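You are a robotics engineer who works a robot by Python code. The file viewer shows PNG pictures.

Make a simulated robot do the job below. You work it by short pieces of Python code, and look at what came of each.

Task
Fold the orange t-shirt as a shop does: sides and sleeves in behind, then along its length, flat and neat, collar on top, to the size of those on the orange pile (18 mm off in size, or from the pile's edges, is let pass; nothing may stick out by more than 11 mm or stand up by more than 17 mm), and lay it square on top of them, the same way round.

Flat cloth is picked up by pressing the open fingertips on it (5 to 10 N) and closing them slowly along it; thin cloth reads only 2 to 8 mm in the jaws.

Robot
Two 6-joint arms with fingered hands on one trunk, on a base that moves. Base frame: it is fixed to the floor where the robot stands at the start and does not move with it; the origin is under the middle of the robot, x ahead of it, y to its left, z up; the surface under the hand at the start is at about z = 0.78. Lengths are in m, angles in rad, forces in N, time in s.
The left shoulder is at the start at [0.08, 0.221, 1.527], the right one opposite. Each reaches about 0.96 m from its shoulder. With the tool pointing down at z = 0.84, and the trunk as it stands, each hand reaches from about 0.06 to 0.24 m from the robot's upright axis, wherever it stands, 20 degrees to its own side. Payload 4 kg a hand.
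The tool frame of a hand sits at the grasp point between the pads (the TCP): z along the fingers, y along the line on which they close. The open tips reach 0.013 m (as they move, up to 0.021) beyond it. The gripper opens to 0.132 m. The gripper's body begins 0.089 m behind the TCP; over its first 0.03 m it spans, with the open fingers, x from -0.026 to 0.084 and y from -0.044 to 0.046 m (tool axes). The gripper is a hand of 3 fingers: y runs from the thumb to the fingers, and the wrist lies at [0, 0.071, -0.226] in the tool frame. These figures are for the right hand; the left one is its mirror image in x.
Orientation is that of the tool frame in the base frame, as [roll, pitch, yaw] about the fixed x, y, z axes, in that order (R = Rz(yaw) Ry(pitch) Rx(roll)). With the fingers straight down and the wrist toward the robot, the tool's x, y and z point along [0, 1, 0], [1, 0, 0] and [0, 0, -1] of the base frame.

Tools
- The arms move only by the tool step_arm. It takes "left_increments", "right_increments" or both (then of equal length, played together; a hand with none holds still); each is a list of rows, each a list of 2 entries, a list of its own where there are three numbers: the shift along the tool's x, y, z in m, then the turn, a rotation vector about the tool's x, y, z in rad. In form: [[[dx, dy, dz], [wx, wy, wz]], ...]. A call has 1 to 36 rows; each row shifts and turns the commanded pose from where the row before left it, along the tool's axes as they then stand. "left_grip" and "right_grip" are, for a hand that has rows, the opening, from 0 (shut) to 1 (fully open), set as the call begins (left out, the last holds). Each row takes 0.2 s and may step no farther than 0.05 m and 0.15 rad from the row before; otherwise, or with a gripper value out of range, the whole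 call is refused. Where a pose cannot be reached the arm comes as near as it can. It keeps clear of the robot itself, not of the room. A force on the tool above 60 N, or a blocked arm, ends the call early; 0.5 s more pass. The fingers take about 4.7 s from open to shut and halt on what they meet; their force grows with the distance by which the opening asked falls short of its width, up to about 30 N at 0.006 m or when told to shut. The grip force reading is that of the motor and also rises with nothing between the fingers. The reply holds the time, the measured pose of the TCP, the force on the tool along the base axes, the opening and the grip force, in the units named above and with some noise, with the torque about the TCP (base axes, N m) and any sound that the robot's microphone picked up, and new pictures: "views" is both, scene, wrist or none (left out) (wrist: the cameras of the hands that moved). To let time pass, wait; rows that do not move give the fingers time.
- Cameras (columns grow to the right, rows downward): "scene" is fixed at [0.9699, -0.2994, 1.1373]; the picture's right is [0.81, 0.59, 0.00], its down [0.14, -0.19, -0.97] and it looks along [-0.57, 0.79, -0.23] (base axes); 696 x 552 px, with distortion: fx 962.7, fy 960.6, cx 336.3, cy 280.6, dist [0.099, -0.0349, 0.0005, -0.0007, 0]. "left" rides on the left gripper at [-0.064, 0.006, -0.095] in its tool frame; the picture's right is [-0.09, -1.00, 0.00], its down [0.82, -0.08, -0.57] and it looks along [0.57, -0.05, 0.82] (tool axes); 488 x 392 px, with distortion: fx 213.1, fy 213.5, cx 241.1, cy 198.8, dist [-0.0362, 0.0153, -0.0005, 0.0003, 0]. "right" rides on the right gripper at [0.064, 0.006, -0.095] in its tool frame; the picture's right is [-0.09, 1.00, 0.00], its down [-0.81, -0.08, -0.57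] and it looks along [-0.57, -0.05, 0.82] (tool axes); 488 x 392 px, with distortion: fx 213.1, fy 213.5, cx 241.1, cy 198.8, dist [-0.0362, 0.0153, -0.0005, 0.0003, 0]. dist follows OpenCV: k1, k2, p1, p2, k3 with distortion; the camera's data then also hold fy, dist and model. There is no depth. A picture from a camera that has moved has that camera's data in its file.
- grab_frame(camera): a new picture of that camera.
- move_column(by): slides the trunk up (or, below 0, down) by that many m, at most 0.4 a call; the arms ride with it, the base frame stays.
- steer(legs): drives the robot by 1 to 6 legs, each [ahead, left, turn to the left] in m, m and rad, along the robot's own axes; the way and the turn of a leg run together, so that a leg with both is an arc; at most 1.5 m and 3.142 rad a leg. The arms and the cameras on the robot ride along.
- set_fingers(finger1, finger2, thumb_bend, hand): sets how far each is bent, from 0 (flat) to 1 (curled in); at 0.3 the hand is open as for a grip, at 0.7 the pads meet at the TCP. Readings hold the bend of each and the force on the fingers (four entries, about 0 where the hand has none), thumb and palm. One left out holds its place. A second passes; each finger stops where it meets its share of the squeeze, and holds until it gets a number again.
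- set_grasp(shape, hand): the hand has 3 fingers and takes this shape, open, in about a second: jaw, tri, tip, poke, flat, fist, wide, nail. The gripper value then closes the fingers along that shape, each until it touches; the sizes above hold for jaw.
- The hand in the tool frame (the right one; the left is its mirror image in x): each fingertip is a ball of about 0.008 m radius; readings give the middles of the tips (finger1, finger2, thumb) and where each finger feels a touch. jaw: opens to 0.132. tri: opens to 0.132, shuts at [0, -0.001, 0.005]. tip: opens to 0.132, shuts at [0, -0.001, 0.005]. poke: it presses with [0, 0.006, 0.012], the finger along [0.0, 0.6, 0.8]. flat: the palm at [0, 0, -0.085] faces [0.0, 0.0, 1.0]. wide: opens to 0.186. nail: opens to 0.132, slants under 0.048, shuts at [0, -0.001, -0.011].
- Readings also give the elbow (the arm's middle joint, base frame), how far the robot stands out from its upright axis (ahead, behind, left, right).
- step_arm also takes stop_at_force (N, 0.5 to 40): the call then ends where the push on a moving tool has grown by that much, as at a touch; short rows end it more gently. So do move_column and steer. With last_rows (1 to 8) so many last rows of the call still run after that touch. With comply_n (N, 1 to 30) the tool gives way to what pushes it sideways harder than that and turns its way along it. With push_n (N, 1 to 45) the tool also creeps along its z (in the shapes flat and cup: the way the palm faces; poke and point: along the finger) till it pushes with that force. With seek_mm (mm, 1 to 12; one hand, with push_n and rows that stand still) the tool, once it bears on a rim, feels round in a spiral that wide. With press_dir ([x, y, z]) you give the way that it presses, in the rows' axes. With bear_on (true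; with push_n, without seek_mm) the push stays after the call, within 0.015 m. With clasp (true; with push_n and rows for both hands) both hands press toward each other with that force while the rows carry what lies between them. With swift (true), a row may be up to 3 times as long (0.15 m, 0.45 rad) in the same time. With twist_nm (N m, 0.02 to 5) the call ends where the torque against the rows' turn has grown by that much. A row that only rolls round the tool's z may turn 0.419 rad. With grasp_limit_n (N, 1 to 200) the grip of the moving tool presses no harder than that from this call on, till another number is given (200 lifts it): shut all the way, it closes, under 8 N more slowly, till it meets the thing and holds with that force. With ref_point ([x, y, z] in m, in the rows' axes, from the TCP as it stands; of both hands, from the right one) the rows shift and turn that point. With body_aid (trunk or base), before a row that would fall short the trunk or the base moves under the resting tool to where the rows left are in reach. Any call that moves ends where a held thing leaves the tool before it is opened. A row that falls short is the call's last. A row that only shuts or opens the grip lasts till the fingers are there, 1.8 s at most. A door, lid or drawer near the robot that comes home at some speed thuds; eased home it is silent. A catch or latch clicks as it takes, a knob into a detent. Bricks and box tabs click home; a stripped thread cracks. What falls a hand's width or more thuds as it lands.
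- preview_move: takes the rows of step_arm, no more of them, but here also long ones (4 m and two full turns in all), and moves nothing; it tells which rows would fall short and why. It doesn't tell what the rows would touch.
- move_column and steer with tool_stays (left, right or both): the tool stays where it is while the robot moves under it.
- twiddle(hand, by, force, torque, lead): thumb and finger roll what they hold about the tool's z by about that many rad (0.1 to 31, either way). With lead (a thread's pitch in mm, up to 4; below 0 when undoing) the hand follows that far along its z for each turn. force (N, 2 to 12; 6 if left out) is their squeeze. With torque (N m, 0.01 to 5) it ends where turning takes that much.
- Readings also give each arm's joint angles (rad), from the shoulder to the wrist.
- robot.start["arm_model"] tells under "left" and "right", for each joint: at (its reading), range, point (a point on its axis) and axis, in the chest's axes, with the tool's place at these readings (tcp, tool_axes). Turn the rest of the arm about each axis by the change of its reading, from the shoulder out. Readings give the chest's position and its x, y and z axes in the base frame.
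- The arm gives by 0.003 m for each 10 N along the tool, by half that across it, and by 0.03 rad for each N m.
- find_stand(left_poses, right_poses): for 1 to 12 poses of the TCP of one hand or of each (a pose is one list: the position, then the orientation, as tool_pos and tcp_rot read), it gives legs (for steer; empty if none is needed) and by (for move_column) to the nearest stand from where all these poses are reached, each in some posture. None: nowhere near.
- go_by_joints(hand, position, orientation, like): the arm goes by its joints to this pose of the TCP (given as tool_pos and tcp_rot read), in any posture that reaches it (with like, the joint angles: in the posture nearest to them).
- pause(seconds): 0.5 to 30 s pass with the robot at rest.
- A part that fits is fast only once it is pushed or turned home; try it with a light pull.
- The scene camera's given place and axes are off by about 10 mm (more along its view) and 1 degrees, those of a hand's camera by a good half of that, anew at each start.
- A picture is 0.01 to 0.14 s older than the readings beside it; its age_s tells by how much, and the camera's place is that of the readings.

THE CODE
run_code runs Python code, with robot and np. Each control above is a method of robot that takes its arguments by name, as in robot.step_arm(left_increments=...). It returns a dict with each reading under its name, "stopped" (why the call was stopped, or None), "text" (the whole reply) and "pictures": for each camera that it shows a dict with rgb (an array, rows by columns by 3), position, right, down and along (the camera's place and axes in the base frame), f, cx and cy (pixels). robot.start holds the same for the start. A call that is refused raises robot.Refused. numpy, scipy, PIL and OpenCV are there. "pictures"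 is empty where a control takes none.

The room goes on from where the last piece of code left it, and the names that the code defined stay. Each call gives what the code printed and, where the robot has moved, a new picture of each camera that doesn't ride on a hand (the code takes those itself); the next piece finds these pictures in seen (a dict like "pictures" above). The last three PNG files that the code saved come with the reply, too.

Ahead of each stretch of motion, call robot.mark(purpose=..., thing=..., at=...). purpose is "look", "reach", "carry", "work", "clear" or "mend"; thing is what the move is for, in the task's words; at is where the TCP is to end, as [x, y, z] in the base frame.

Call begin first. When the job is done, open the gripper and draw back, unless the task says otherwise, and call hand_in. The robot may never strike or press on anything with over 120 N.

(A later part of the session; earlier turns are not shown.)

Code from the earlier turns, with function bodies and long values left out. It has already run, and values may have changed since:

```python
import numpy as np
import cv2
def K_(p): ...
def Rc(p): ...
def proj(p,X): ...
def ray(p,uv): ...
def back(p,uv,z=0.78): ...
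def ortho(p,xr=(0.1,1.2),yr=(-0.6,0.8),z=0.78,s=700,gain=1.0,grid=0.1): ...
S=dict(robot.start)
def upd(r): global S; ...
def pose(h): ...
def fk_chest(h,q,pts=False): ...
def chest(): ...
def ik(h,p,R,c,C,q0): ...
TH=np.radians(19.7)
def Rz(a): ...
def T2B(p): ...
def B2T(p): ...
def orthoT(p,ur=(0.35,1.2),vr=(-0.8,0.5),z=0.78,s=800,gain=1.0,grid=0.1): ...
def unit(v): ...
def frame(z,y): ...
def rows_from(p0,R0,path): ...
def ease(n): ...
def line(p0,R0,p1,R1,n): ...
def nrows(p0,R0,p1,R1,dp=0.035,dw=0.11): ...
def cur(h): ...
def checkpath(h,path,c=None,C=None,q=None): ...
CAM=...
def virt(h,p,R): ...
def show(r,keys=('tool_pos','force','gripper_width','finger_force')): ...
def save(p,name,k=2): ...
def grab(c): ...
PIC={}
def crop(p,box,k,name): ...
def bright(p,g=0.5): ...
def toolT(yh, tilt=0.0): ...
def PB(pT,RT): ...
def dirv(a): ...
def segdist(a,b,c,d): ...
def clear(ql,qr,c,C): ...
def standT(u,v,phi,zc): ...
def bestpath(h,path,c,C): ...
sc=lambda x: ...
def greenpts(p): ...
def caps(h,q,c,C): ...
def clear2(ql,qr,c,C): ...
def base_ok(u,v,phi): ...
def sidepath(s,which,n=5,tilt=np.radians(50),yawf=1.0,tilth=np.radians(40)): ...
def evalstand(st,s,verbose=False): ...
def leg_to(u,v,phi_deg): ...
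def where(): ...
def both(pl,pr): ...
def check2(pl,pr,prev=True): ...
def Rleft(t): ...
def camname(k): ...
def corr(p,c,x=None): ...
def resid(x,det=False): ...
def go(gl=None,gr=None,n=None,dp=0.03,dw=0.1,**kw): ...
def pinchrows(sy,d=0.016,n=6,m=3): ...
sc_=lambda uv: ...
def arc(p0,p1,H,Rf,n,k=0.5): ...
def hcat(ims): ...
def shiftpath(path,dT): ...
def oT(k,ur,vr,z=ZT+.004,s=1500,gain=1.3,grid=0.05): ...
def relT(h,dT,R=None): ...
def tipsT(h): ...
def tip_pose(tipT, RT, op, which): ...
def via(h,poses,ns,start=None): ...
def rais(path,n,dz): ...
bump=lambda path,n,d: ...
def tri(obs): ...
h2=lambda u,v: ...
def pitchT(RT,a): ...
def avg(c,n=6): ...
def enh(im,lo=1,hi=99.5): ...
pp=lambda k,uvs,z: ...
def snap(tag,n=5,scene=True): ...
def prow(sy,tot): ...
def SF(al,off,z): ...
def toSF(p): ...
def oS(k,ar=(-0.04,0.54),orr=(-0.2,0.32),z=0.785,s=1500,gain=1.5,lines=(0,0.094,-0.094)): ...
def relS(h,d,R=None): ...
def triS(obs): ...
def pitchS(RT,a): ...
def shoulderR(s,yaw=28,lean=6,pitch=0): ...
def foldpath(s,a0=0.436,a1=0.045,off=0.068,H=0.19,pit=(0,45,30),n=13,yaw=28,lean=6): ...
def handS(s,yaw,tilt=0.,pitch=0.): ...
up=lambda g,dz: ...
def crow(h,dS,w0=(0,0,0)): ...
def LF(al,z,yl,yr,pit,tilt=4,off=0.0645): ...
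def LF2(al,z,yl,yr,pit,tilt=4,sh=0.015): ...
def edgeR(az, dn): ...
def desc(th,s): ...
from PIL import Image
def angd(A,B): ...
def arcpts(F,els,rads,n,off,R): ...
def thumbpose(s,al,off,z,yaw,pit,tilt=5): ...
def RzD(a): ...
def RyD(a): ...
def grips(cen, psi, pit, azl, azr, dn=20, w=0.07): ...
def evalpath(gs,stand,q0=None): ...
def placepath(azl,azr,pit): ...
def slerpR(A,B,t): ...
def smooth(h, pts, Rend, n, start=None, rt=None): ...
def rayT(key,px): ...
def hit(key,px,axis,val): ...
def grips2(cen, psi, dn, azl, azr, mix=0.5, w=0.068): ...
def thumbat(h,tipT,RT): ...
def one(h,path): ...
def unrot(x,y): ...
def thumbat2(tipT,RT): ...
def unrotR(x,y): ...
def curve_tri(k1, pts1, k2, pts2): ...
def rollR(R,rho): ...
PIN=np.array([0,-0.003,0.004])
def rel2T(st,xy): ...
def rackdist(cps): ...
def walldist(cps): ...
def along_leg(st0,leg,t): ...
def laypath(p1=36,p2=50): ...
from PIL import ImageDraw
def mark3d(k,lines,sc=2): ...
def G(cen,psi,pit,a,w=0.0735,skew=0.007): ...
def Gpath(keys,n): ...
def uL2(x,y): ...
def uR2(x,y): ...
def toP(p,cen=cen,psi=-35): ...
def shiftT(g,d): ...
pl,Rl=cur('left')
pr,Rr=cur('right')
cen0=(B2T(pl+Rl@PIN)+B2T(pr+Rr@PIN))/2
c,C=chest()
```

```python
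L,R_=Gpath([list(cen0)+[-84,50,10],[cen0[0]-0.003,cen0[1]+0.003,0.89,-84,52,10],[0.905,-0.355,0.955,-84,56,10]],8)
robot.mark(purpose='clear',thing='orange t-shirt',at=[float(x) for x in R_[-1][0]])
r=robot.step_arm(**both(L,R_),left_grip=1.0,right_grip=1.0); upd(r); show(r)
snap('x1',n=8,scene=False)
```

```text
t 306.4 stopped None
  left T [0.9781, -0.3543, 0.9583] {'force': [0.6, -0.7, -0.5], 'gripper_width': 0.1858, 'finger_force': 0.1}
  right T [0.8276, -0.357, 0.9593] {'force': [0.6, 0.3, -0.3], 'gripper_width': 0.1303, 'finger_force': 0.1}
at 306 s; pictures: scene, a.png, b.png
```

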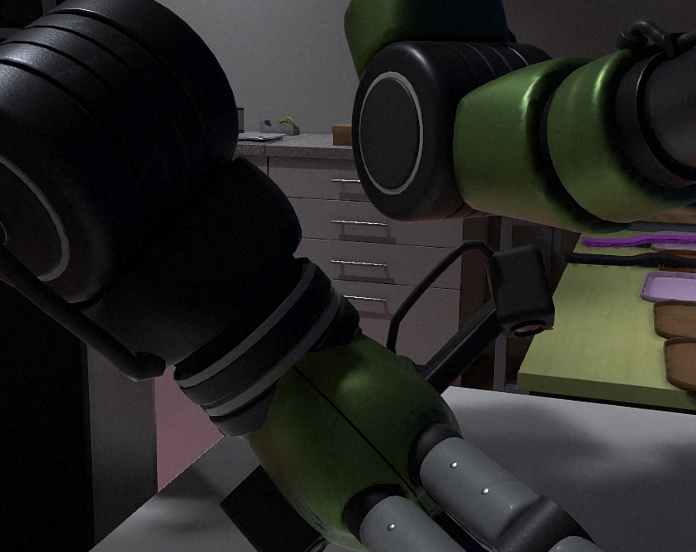

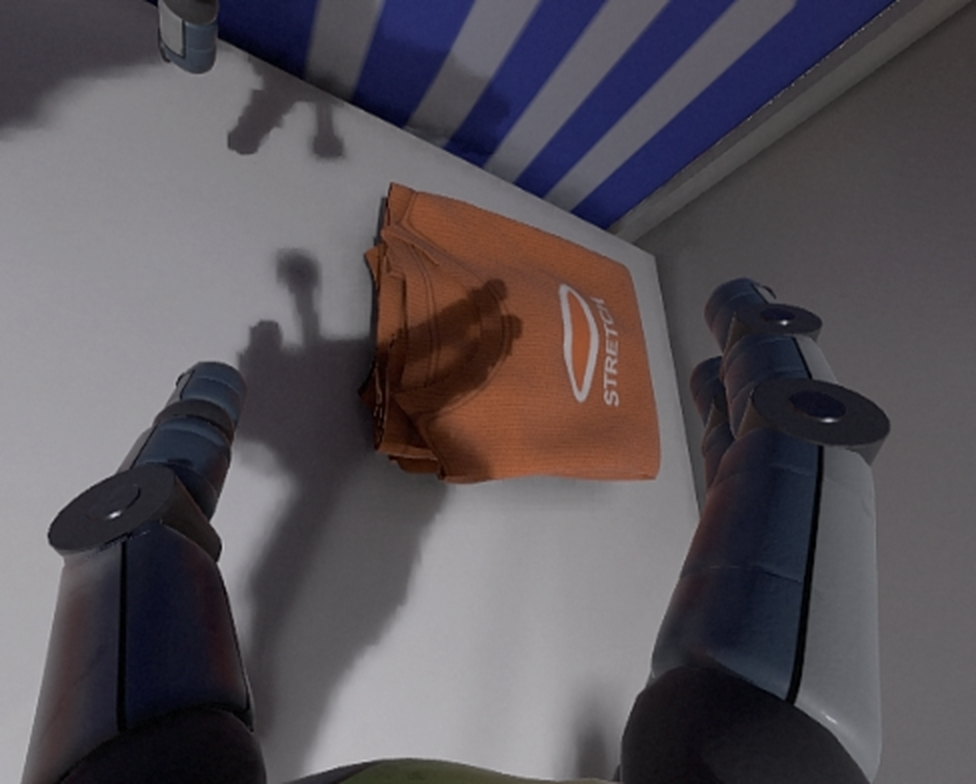

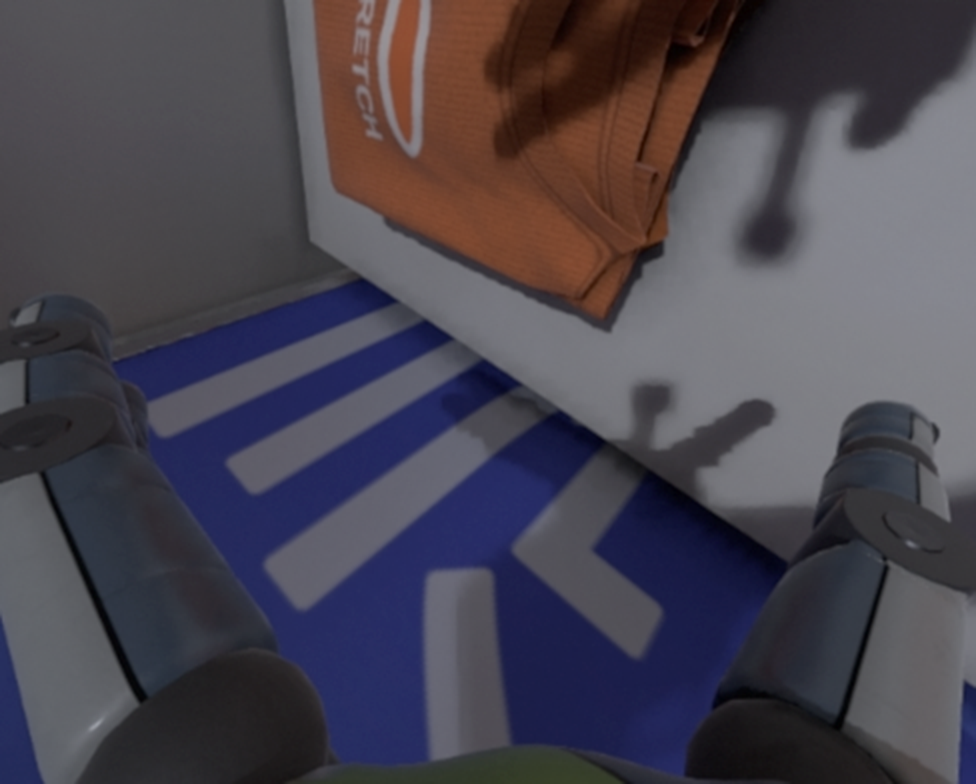

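```python
crop(bright(PIC['rx1'],0.85),(170,80,345,255),6,'a.png')
crop(bright(PIC['lx1'],0.85),(145,0,385,175),5,'b.png')
hcat([oT('rx1',(0.79,1.07),(-0.65,-0.32),z=0.84,s=2000,gain=1.3),oT('lx1',(0.79,1.07),(-0.65,-0.32),z=0.84,s=2000,gain=1.3)]).save('c.png')
```

```text
at 306 s; pictures: a.png, b.png, c.png
```

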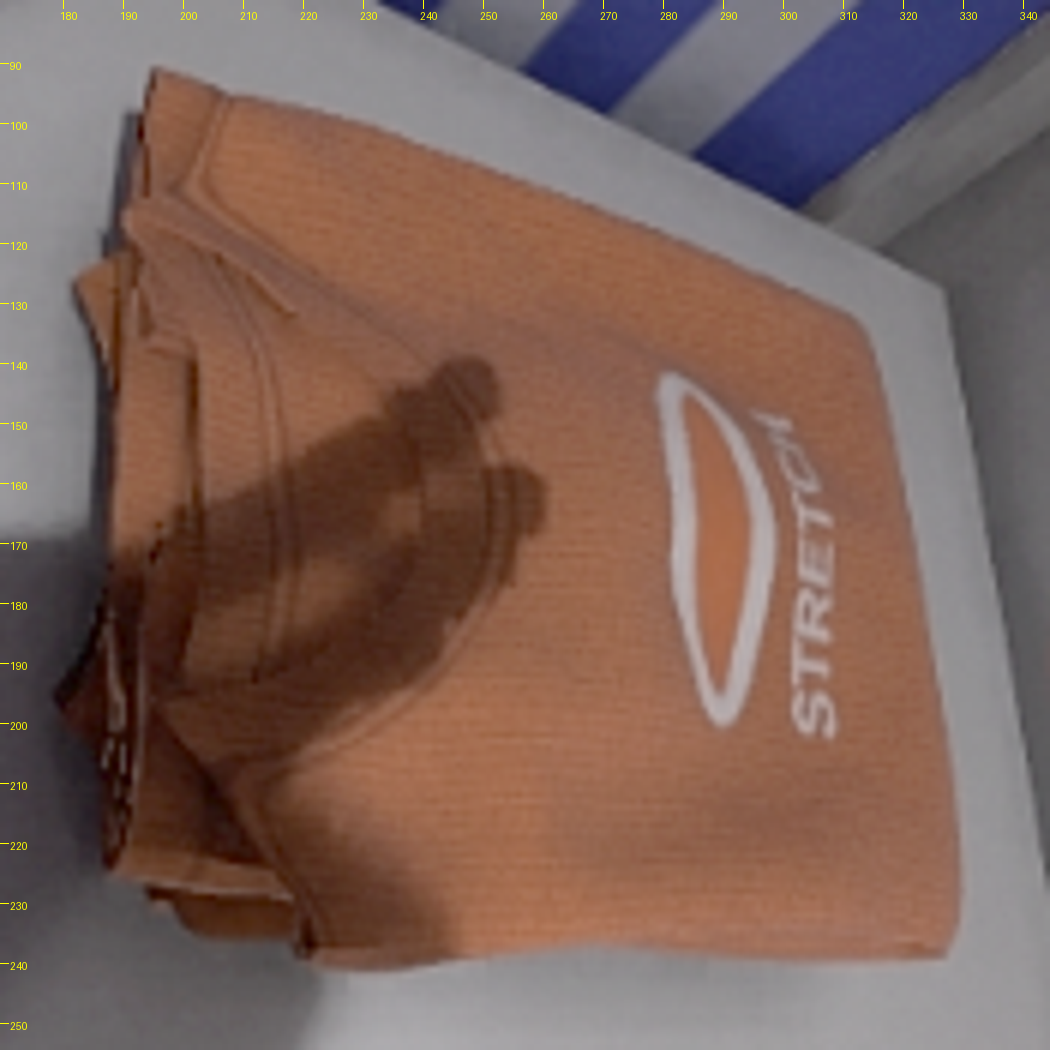

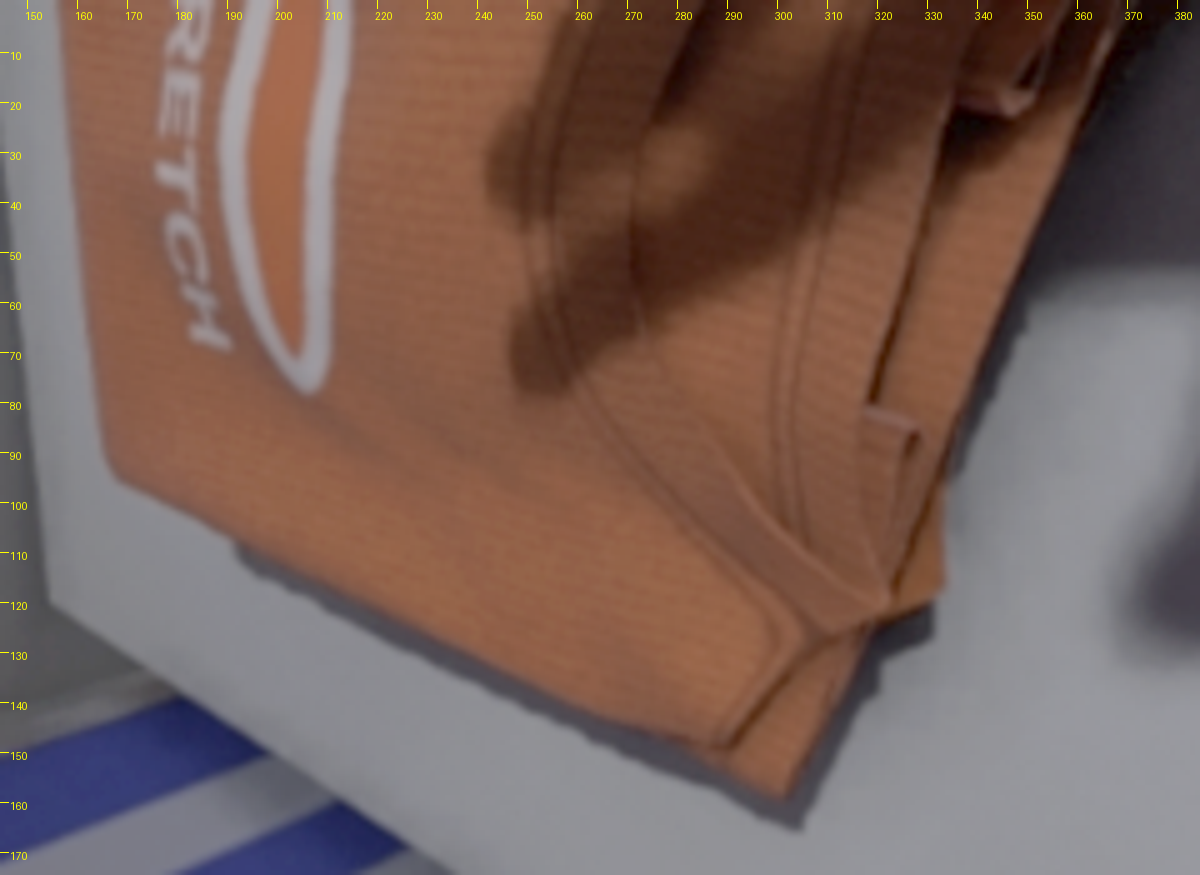

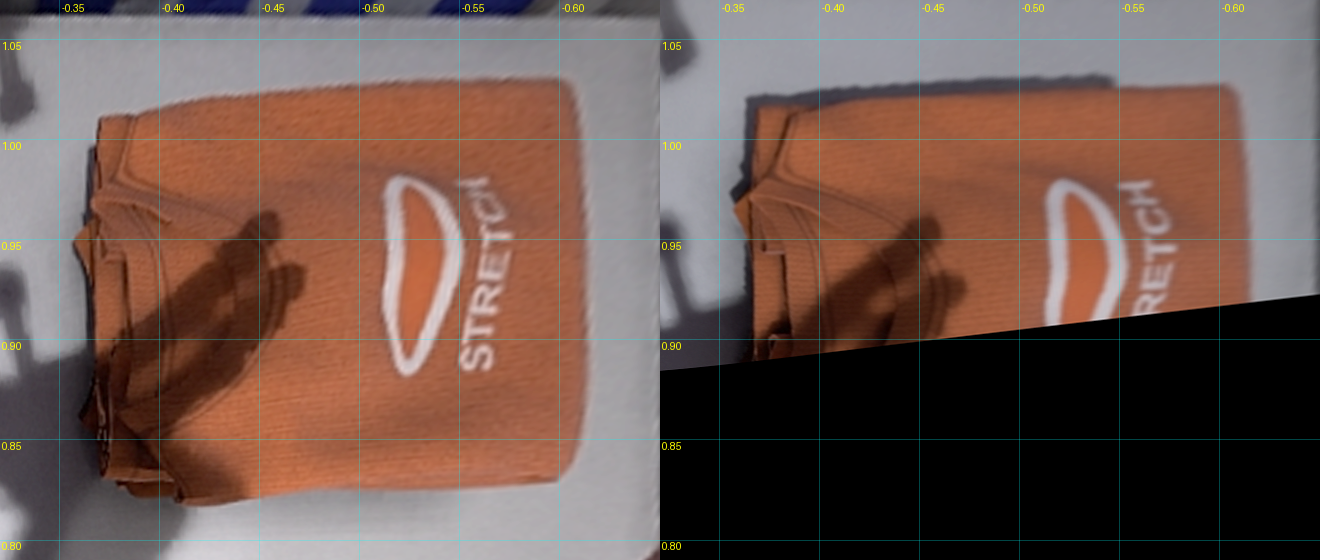

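```python
for n,a,b in (('L neck',(190,115),(322,121)),('L shoulder',(206,95.5),(289,149)),('L hem',(194.5,90.5),(302,159)),('ell tip',(281,141.5),(206,78)),('pile L neck',(181.5,126),(333,117)),('L fold corner',(312.5,132.5),(167.5,95)),('collar-seam',(202,111),(303,127))):
    print(n,tri([('rx1',a),('lx1',b)]))
crop(bright(PIC['rx0'],0.75),(220,25,390,260),4,'a.png')
crop(bright(PIC['rx0'],0.6),(225,125,350,255),8,'b.png')
crop(bright(PIC['rx1'],0.55),(172,165,262,250),11,'c.png')
```

```text
L neck (array([ 0.9739, -0.3666,  0.8349]), [0.0003, 0.0003])
L shoulder (array([ 1.0138, -0.3869,  0.8371]), [0.0004, 0.0004])
L hem (array([ 1.0206, -0.3716,  0.8307]), [0.0002, 0.0002])
ell tip (array([ 0.9779, -0.5133,  0.8451]), [0.0009, 0.0009])
pile L neck (array([ 0.9755, -0.3652,  0.8061]), [0.0005, 0.0005])
L fold corner (array([ 1.0227, -0.5926,  0.8472]), [0.0002, 0.0002])
collar-seam (array([ 0.9863, -0.382 ,  0.8357]), [0.0004, 0.0004])
at 306 s; pictures: a.png, b.png, c.png
```

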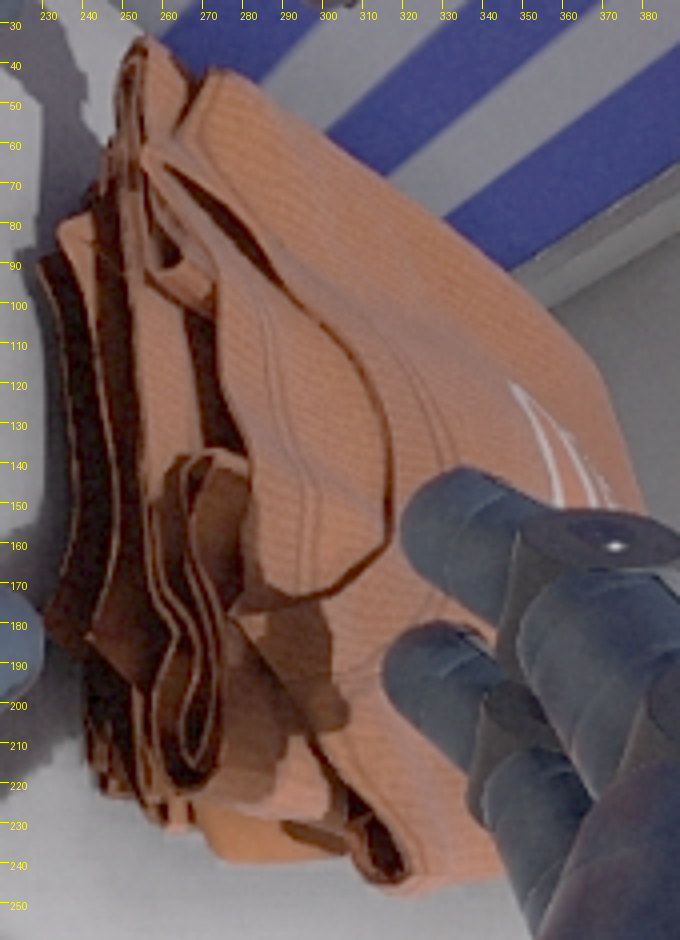

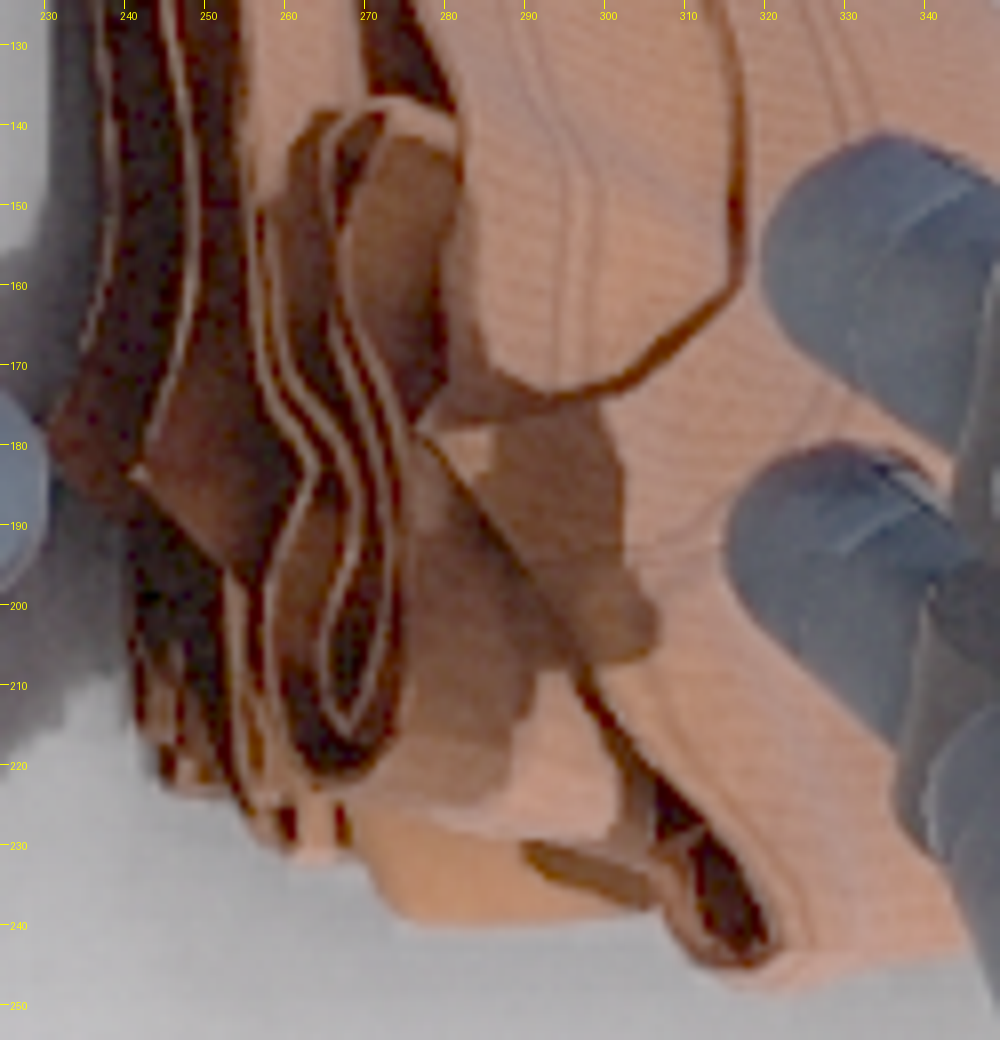

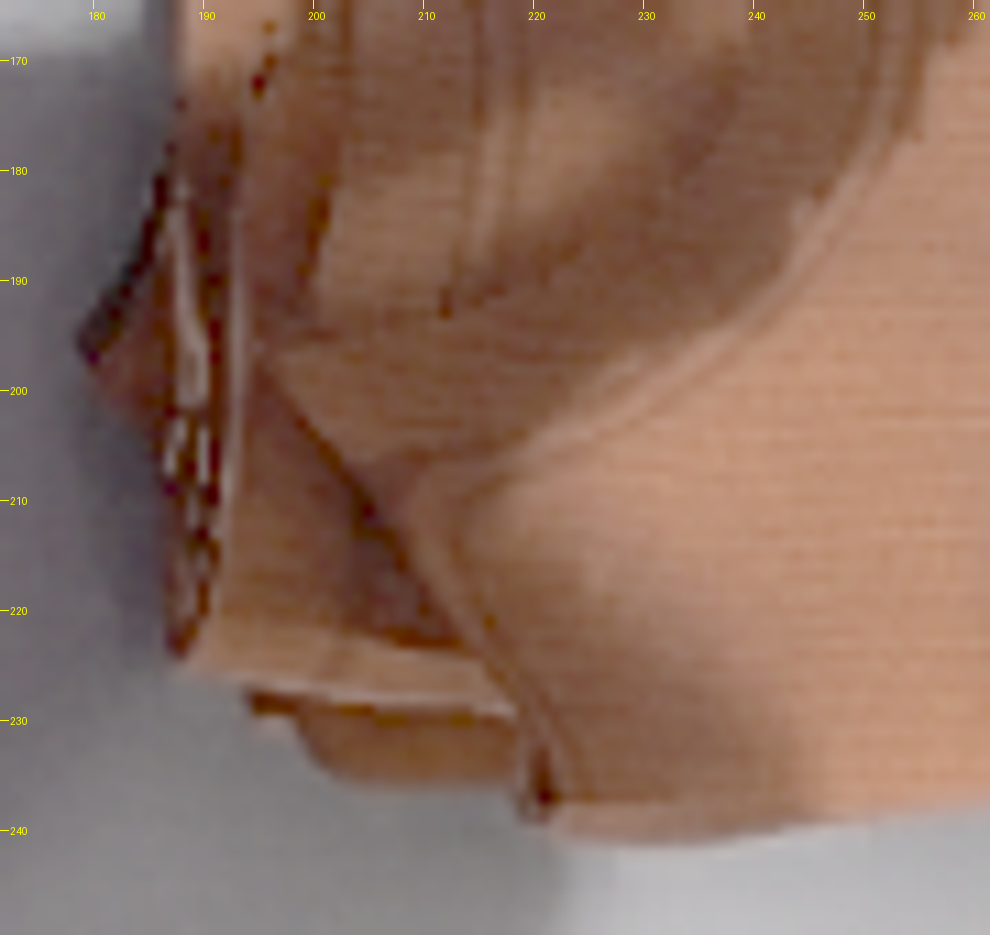

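```python
for n,a,b in (('R neck',(277,178),(196,197)),('R shoulder',(321.5,242),(222,237.5)),('R shoulder out',(317,245),(220.5,239.5)),('R hem',(266,222),(187.5,224.5)),('pile R neck',(241.5,183.5),(179,196)),('R collar-seam',(299,208),(207,206.5)),('collar cross',(294,174.5),(212,192.5))):
    print(n,tri([('rx0',a),('rx1',b)]))
def warpT(k,ur,vr,z,s):
    p=corr(PIC[k],camname(k)); q=dict(p)
    for kk in('position','right','down','along'): q[kk]=B2T(p[kk])
    H=int((ur[1]-ur[0])*s); W=int((vr[1]-vr[0])*s)
    xs=ur[1]-(np.arange(H)+.5)/s; ys=vr[1]-(np.arange(W)+.5)/s
    X,Y=np.meshgrid(xs,ys,indexing='ij')
    uv=proj(q,np.stack([X,Y,np.full_like(X,z)],-1)).astype(np.float32)
    g=np.log(p['rgb'].astype(np.float32).mean(2)+5)
    ok=(uv[...,0]>1)&(uv[...,0]<486)&(uv[...,1]>1)&(uv[...,1]<390)
    return cv2.remap(g,uv[...,0],uv[...,1],cv2.INTER_CUBIC),ok
def sweep(ka,kb,ur=(0.81,1.04),vr=(-0.63,-0.35),s=1500,zs=np.arange(0.82,0.885,0.001),sig=7):
    out=[]
    for z in zs:
        a,oa=warpT(ka,ur,vr,z,s); b,ob=warpT(kb,ur,vr,z,s)
        hp=lambda x:cv2.GaussianBlur(x,(0,0),1.5)-cv2.GaussianBlur(x,(0,0),6)
        a=hp(a);b=hp(b); Gs=lambda x:cv2.GaussianBlur(x,(0,0),sig)
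        out.append(np.where(oa&ob,Gs(a*b)/np.sqrt(Gs(a*a)*Gs(b*b)+1e-9),0))
    out=np.array(out); return zs[out.argmax(0)],out.max(0)
Z,Cn=sweep('rx1','lx1')
ur=(0.81,1.04);vr=(-0.63,-0.35)
print('      '+' '.join('%5.2f'%v for v in np.arange(-0.37,-0.62,-0.015)))
for u in np.arange(1.02,0.88,-0.01):
    i=int((ur[1]-u)*1500)
    print('%5.2f '%u+' '.join(('%5d'%round(Z[i,int((vr[1]-v)*1500)]*1000) if Cn[i,int((vr[1]-v)*1500)]>0.8 else '    .') for v in np.arange(-0.37,-0.62,-0.015)))
```

```text
R neck (array([ 0.8647, -0.3796,  0.8377]), [0.0004, 0.0004])
R shoulder (array([ 0.8194, -0.4072,  0.8489]), [0.0002, 0.0002])
R shoulder out (array([ 0.8178, -0.4074,  0.8449]), [0.0002, 0.0002])
R hem (array([ 0.8341, -0.3748,  0.8283]), [0.0001, 0.0001])
pile R neck (array([ 0.8702, -0.3685,  0.8099]), [0.002, 0.002])
R collar-seam (array([ 0.8471, -0.3897,  0.8469]), [0.0049, 0.0049])
collar cross (array([ 0.8727, -0.3986,  0.8389]), [0.0, 0.0])
      -0.37 -0.39 -0.40 -0.42 -0.43 -0.45 -0.46 -0.48 -0.49 -0.51 -0.52 -0.54 -0.55 -0.57 -0.58 -0.60 -0.61
 1.02     .     .     .     .     .     .     .     .     .     .     .     .   847   847   846   845     .
 1.01     .     .     .     .     .     .     .     .     .     .     .     .   848   848   848   845   835
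 1.00     .   834     .     .     .     .     .     .     .     .     .     .     .     .   855   848   844
 0.99     .     .     .     .     .     .     .     .     .   840   842     .   842   866   861   853   848
 0.98     .     .     .   837   837     .     .   840     .   845   844   844   843   873   863   857     .
 0.97     .     .     .   837   839   842   843     .     .   846   845   845   884   874   866   857     .
 0.96     .     .     .     .   842   843   846     .   852   848   847   846   840   870   866   856   849
 0.95     .   836     .   837   844   844   846     .   857   851   851   846   839   869   866   855   849
 0.94   820   836   836   837     .     .   848   872   864   855   853   850   851   851   860   854     .
 0.93   829   839   834   837   835   841   850   879   855   856   855   853     .     .     .     .     .
 0.92   846   842   836   835   836   841   845     .     .     .     .     .     .     .     .     .     .
 0.91     .     .     .     .     .     .     .     .     .     .     .     .     .     .     .     .     .
 0.90     .     .     .     .     .     .     .     .     .     .     .     .     .     .     .     .     .
 0.89     .     .     .     .     .     .     .     .     .     .     .     .     .     .     .     .     .
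 0.88     .     .     .     .     .     .     .     .     .     .     .     .     .     .     .     .     .
at 306 s; pictures: none, as the robot has not moved
```

```python
crop(bright(PIC['rx1'],0.9),(270,130,335,215),12,'a.png')
crop(bright(PIC['lx1'],0.9),(150,0,225,100),10,'b.png')
crop(bright(PIC['lx0'],0.8),(55,0,290,185),5,'c.png')
```

```text
at 306 s; pictures: a.png, b.png, c.png
```

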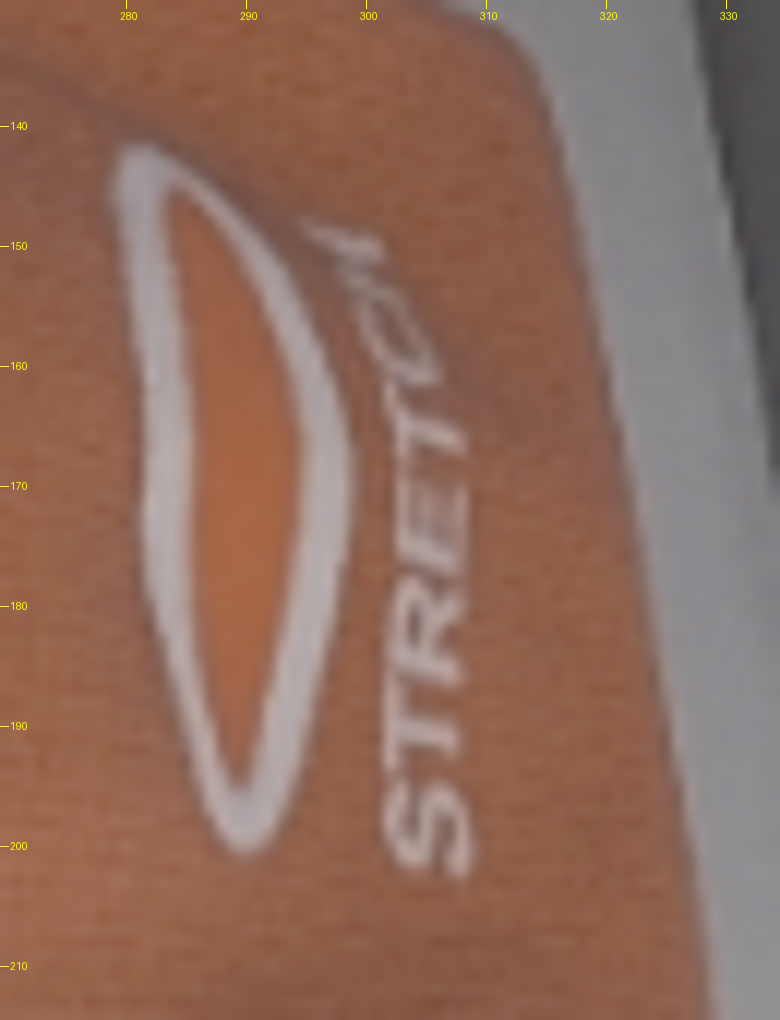

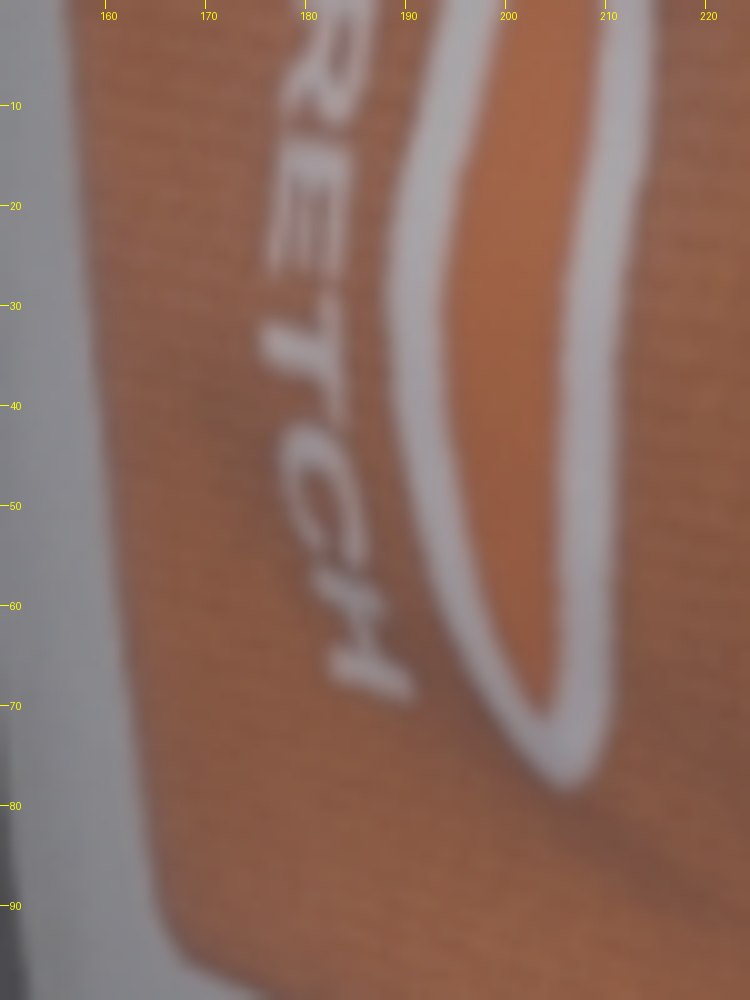

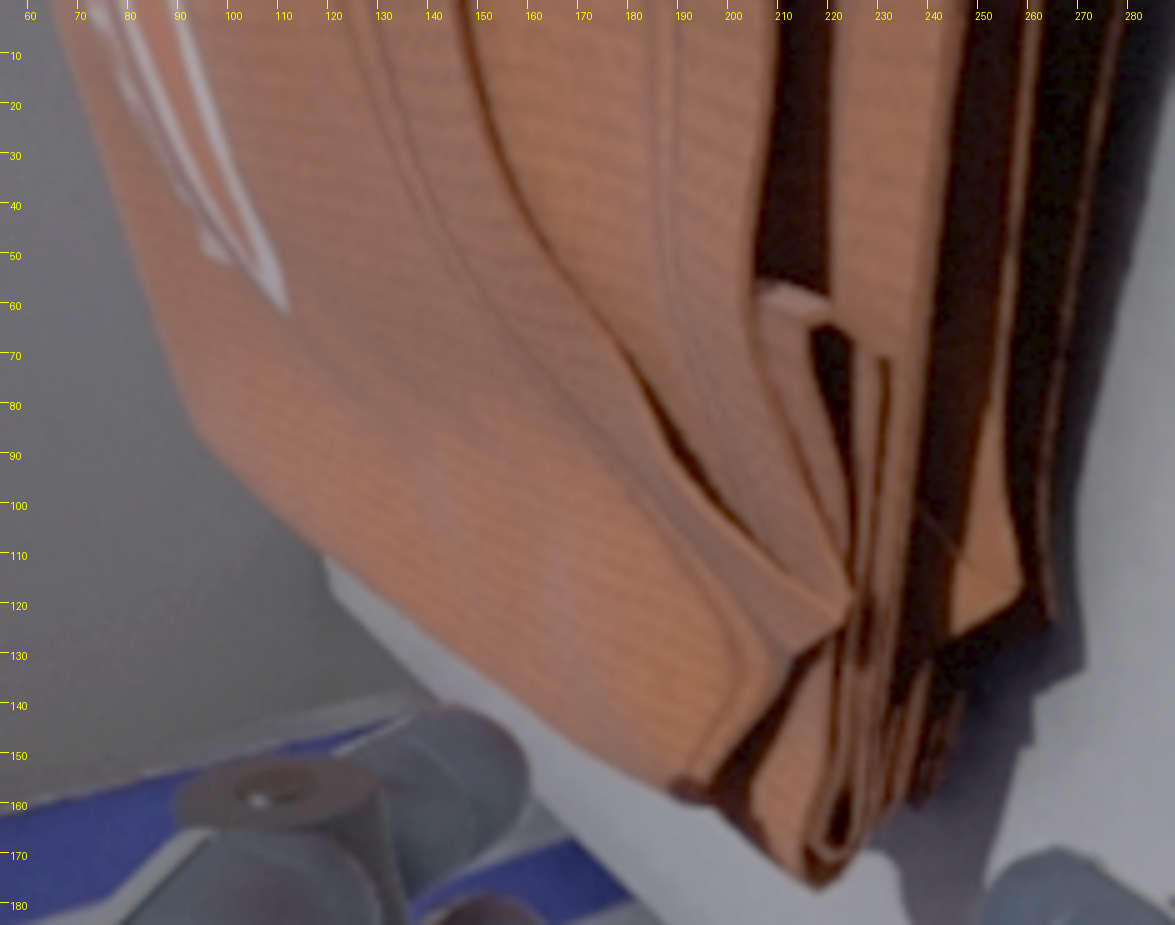

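```python
for n,a,b in (('H top',(295.3,148.3),(190.3,69)),('H bot',(301,149.7),(182.7,66.3)),('T bot',(308,166.3),(176,33.7)),('C left',(304.5,161.8),(180,42.5)),('E left bot',(308,176.7),(178.5,14.5)),('E left top',(303,175.2),(184,16)),('ell in tip',(284,145.7),(204,71.5))):
    print(n,tri([('rx1',a),('lx1',b)]))
print('3 view ell tip',tri([('rx1',(281,141.5)),('lx1',(206,78)),('lx0',(112,62)),('rx0',(347.5,119.5))]))
# silhouette of the fold in the low view
for px in ((65.5,0),(71,20),(77,40),(84,60),(91.5,80),(97,89)):
    print(px,[hit('lx0',px,1,v).tolist() for v in (-0.52,-0.56,-0.595)])
for px in ((156.3,0),(158,20),(160,40),(162.5,60),(164.5,80)):
    print('lx1',px,[hit('lx1',px,2,z).tolist() for z in (0.835,0.845)])
for px in ((316,140),(320.5,160),(324,180),(327,200),(329,220),(328,237)):
    print('rx1',px,[hit('rx1',px,2,z).tolist() for z in (0.835,0.845)])
for px in ((232,241),(250,238.5),(270,237),(300,239),(325,239.5)):
    print('rx1 near',px,[hit('rx1',px,2,z).tolist() for z in (0.835,0.845)])
print('pile top shirt',tri([('rx1',(181.5,126)),('lx1',(333,117)),('lx0',(259,118)),('rx0',(233.5,82))]))
print('hem L',tri([('rx1',(194.5,90.5)),('lx1',(302,159)),('lx0',(218,177)),('rx0',(255,33))]))
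```

```text
H top (array([ 0.9766, -0.5459,  0.843 ]), [0.0002, 0.0002])
H bot (array([ 0.9763, -0.5574,  0.8455]), [0.0006, 0.0006])
T bot (array([ 0.9434, -0.5616,  0.8514]), [0.0003, 0.0003])
C left (array([ 0.9509, -0.5563,  0.8499]), [0.0003, 0.0003])
E left bot (array([ 0.9258, -0.5609,  0.8484]), [0.0003, 0.0003])
E left top (array([ 0.9255, -0.5491,  0.8493]), [0.0003, 0.0003])
ell in tip (array([ 0.9724, -0.5193,  0.8441]), [0.0003, 0.0003])
3 view ell tip (array([ 0.9773, -0.5127,  0.8459]), [0.001, 0.0008, 0.0004, 0.0003])
(65.5, 0) [[0.939, -0.52, 0.866], [0.943, -0.56, 0.858], [0.946, -0.595, 0.85]]
(71, 20) [[0.951, -0.52, 0.867], [0.956, -0.56, 0.858], [0.96, -0.595, 0.851]]
(77, 40) [[0.963, -0.52, 0.867], [0.97, -0.56, 0.859], [0.977, -0.595, 0.851]]
(84, 60) [[0.977, -0.52, 0.866], [0.987, -0.56, 0.858], [0.995, -0.595, 0.851]]
(91.5, 80) [[0.993, -0.52, 0.865], [1.005, -0.56, 0.857], [1.016, -0.595, 0.849]]
(97, 89) [[1.001, -0.52, 0.863], [1.014, -0.56, 0.854], [1.026, -0.595, 0.846]]
lx1 (156.3, 0) [[0.92, -0.622, 0.835], [0.919, -0.607, 0.845]]
lx1 (158, 20) [[0.939, -0.622, 0.835], [0.937, -0.607, 0.845]]
lx1 (160, 40) [[0.96, -0.621, 0.835], [0.958, -0.605, 0.845]]
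lx1 (162.5, 60) [[0.984, -0.618, 0.835], [0.98, -0.603, 0.845]]
lx1 (164.5, 80) [[1.01, -0.617, 0.835], [1.005, -0.601, 0.845]]
rx1 (316, 140) [[1.022, -0.616, 0.835], [1.011, -0.602, 0.845]]
rx1 (320.5, 160) [[0.979, -0.62, 0.835], [0.97, -0.606, 0.845]]
rx1 (324, 180) [[0.938, -0.621, 0.835], [0.931, -0.607, 0.845]]
rx1 (327, 200) [[0.9, -0.621, 0.835], [0.894, -0.606, 0.845]]
rx1 (329, 220) [[0.863, -0.618, 0.835], [0.86, -0.604, 0.845]]
rx1 (328, 237) [[0.834, -0.608, 0.835], [0.832, -0.595, 0.845]]
rx1 near (232, 241) [[0.818, -0.427, 0.835], [0.817, -0.422, 0.845]]
rx1 near (250, 238.5) [[0.823, -0.453, 0.835], [0.821, -0.446, 0.845]]
rx1 near (270, 237) [[0.827, -0.486, 0.835], [0.825, -0.477, 0.845]]
rx1 near (300, 239) [[0.827, -0.542, 0.835], [0.825, -0.531, 0.845]]
rx1 near (325, 239.5) [[0.829, -0.6, 0.835], [0.827, -0.586, 0.845]]
pile top shirt (array([ 0.9757, -0.3653,  0.806 ]), [0.0006, 0.0005, 0.0003, 0.0004])
hem L (array([ 1.0193, -0.3714,  0.8325]), [0.0004, 0.0006, 0.0007, 0.0013])
at 306 s; pictures: none, as the robot has not moved
```

```python
X=T2B(np.array([0.925,-0.52,0.817]))
for k,p in PIC.items():
    if k[0]=='s': continue
    try:
        q=corr(p,camname(k))
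    except Exception as e:
        print(k,'err'); continue
    d=X-q['position']; 
    if d@q['along']<=0: continue
    uv=proj(q,X[None,None,:])[0,0]
    if 0<uv[0]<488 and 0<uv[1]<392 and np.linalg.norm(d)<0.62: print(k,B2T(q['position']).round(3),uv.round(0),round(float(np.linalg.norm(d)),2))
```

```text
pile0 [ 0.703 -0.259  1.16 ] [359. 108.] 0.48
rx0 [ 0.801 -0.271  0.932] [336. 167.] 0.3
rx1 [ 0.784 -0.302  1.056] [276. 179.] 0.35
lx1 [ 0.905 -0.306  1.04 ] [224.  23.] 0.31
rw2 [ 0.814 -0.361  1.142] [138. 201.] 0.38
lw2 [ 0.932 -0.363  1.115] [413.  28.] 0.34
rw3 [ 0.811 -0.504  1.084] [ 24. 158.] 0.29
rw4 [ 0.806 -0.373  0.991] [207. 164.] 0.26
lw4 [ 0.926 -0.385  0.972] [317.  21.] 0.21
rw5 [ 0.805 -0.361  0.939] [280. 152.] 0.23
rw6 [ 0.805 -0.357  0.933] [294. 149.] 0.23
rw7 [ 0.801 -0.271  0.932] [336. 167.] 0.3
at 306 s; pictures: none, as the robot has not moved
```

```python
hcat([oT('pile0',(0.79,1.07),(-0.65,-0.32),z=0.817,s=2000,gain=1.3),oT('rx1',(0.79,1.07),(-0.65,-0.32),z=0.843,s=2000,gain=1.3)]).save('a.png')
hcat([oT('rw2',(0.79,1.07),(-0.65,-0.32),z=0.817,s=2000,gain=1.3),oT('rw3',(0.79,1.07),(-0.65,-0.32),z=0.817,s=2000,gain=1.3)]).save('b.png')
crop(bright(PIC['pile0'],0.9),(290,50,430,170),7,'c.png')
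```

```text
at 306 s; pictures: a.png, b.png, c.png
```

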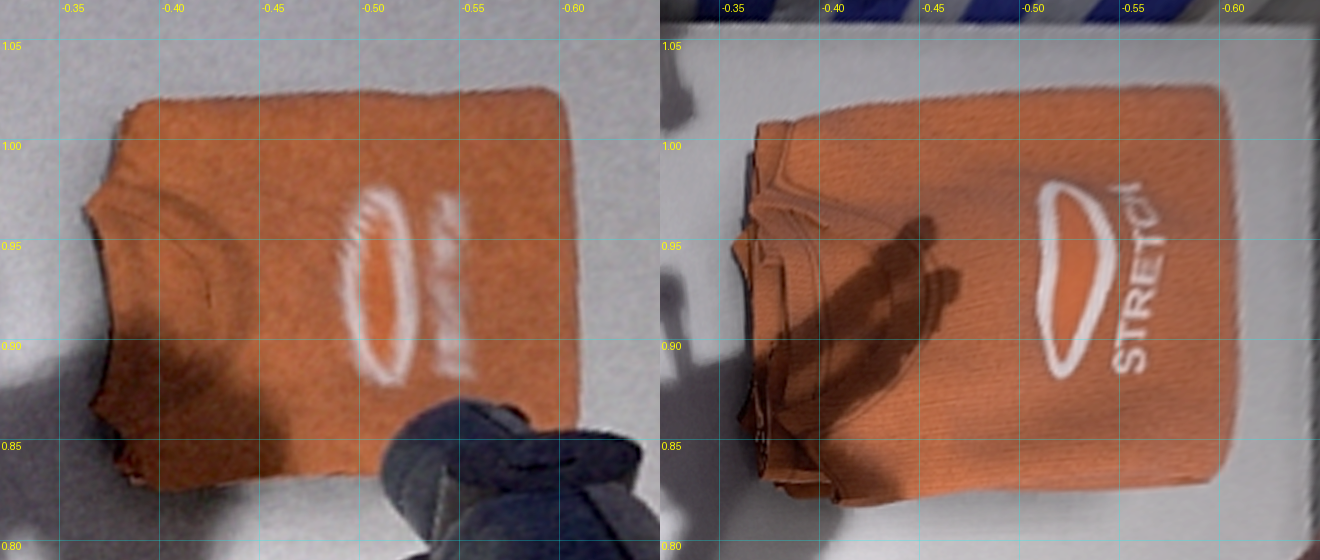

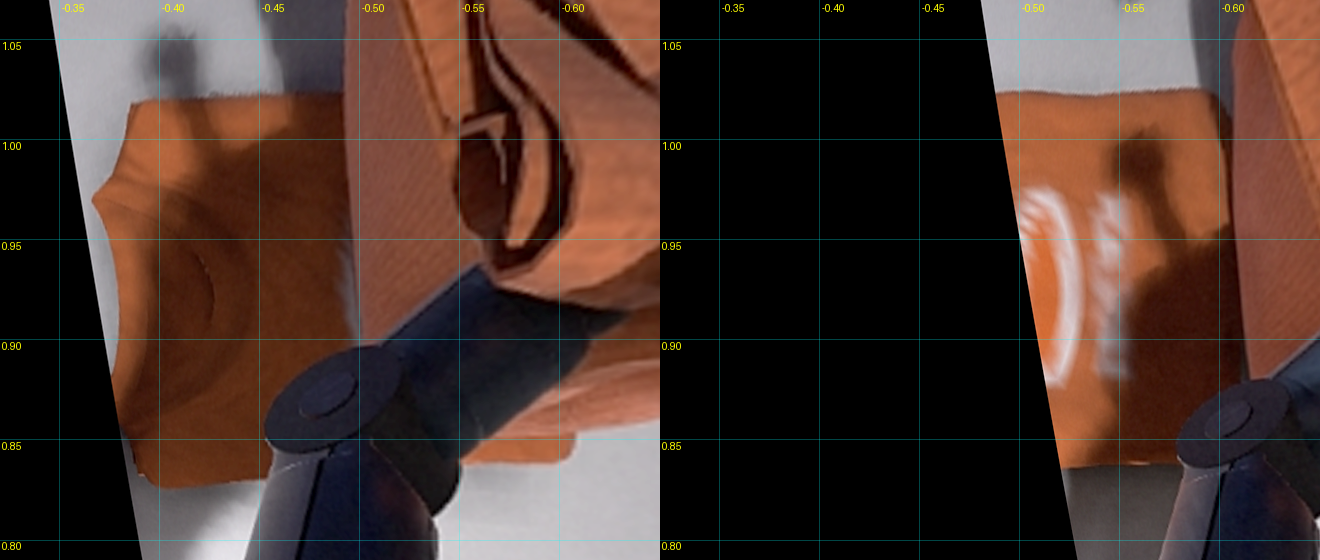

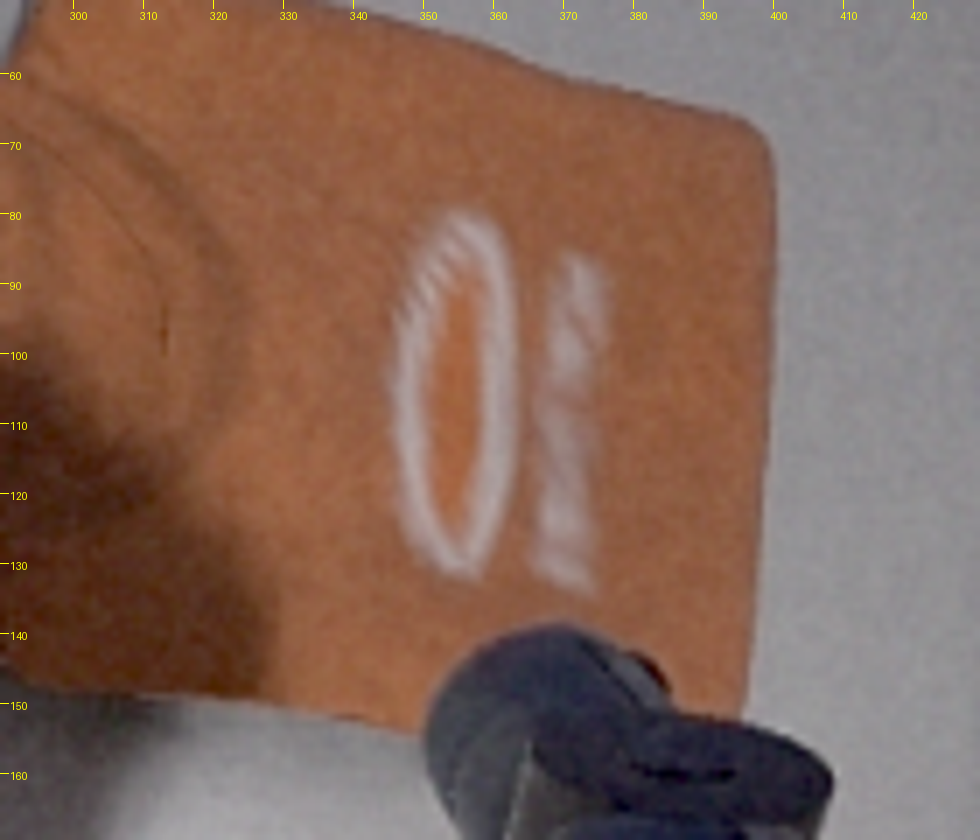

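```python
ks=[k for k in PIC if k[0]=='r' and k[1] in 'xyz' and k not in('rx0','rx1')]
def sheet(ks,name,cols=7,w=244):
    h=int(w*392/488); rows=(len(ks)+cols-1)//cols; o=Image.new('RGB',(cols*w,rows*h))
    for i,k in enumerate(ks):
        im=Image.fromarray(bright(PIC[k],0.7)['rgb']).resize((w,h)); ImageDraw.Draw(im).text((3,3),k,fill=(255,255,0)); o.paste(im,((i%cols)*w,(i//cols)*h))
    o.save(name)
sheet(ks,'a.png'); sheet(['l'+k[1:] for k in ks],'b.png'); sheet(['s'+k[1:] for k in ks],'c.png')
```

```text
at 306 s; pictures: a.png, b.png, c.png
```

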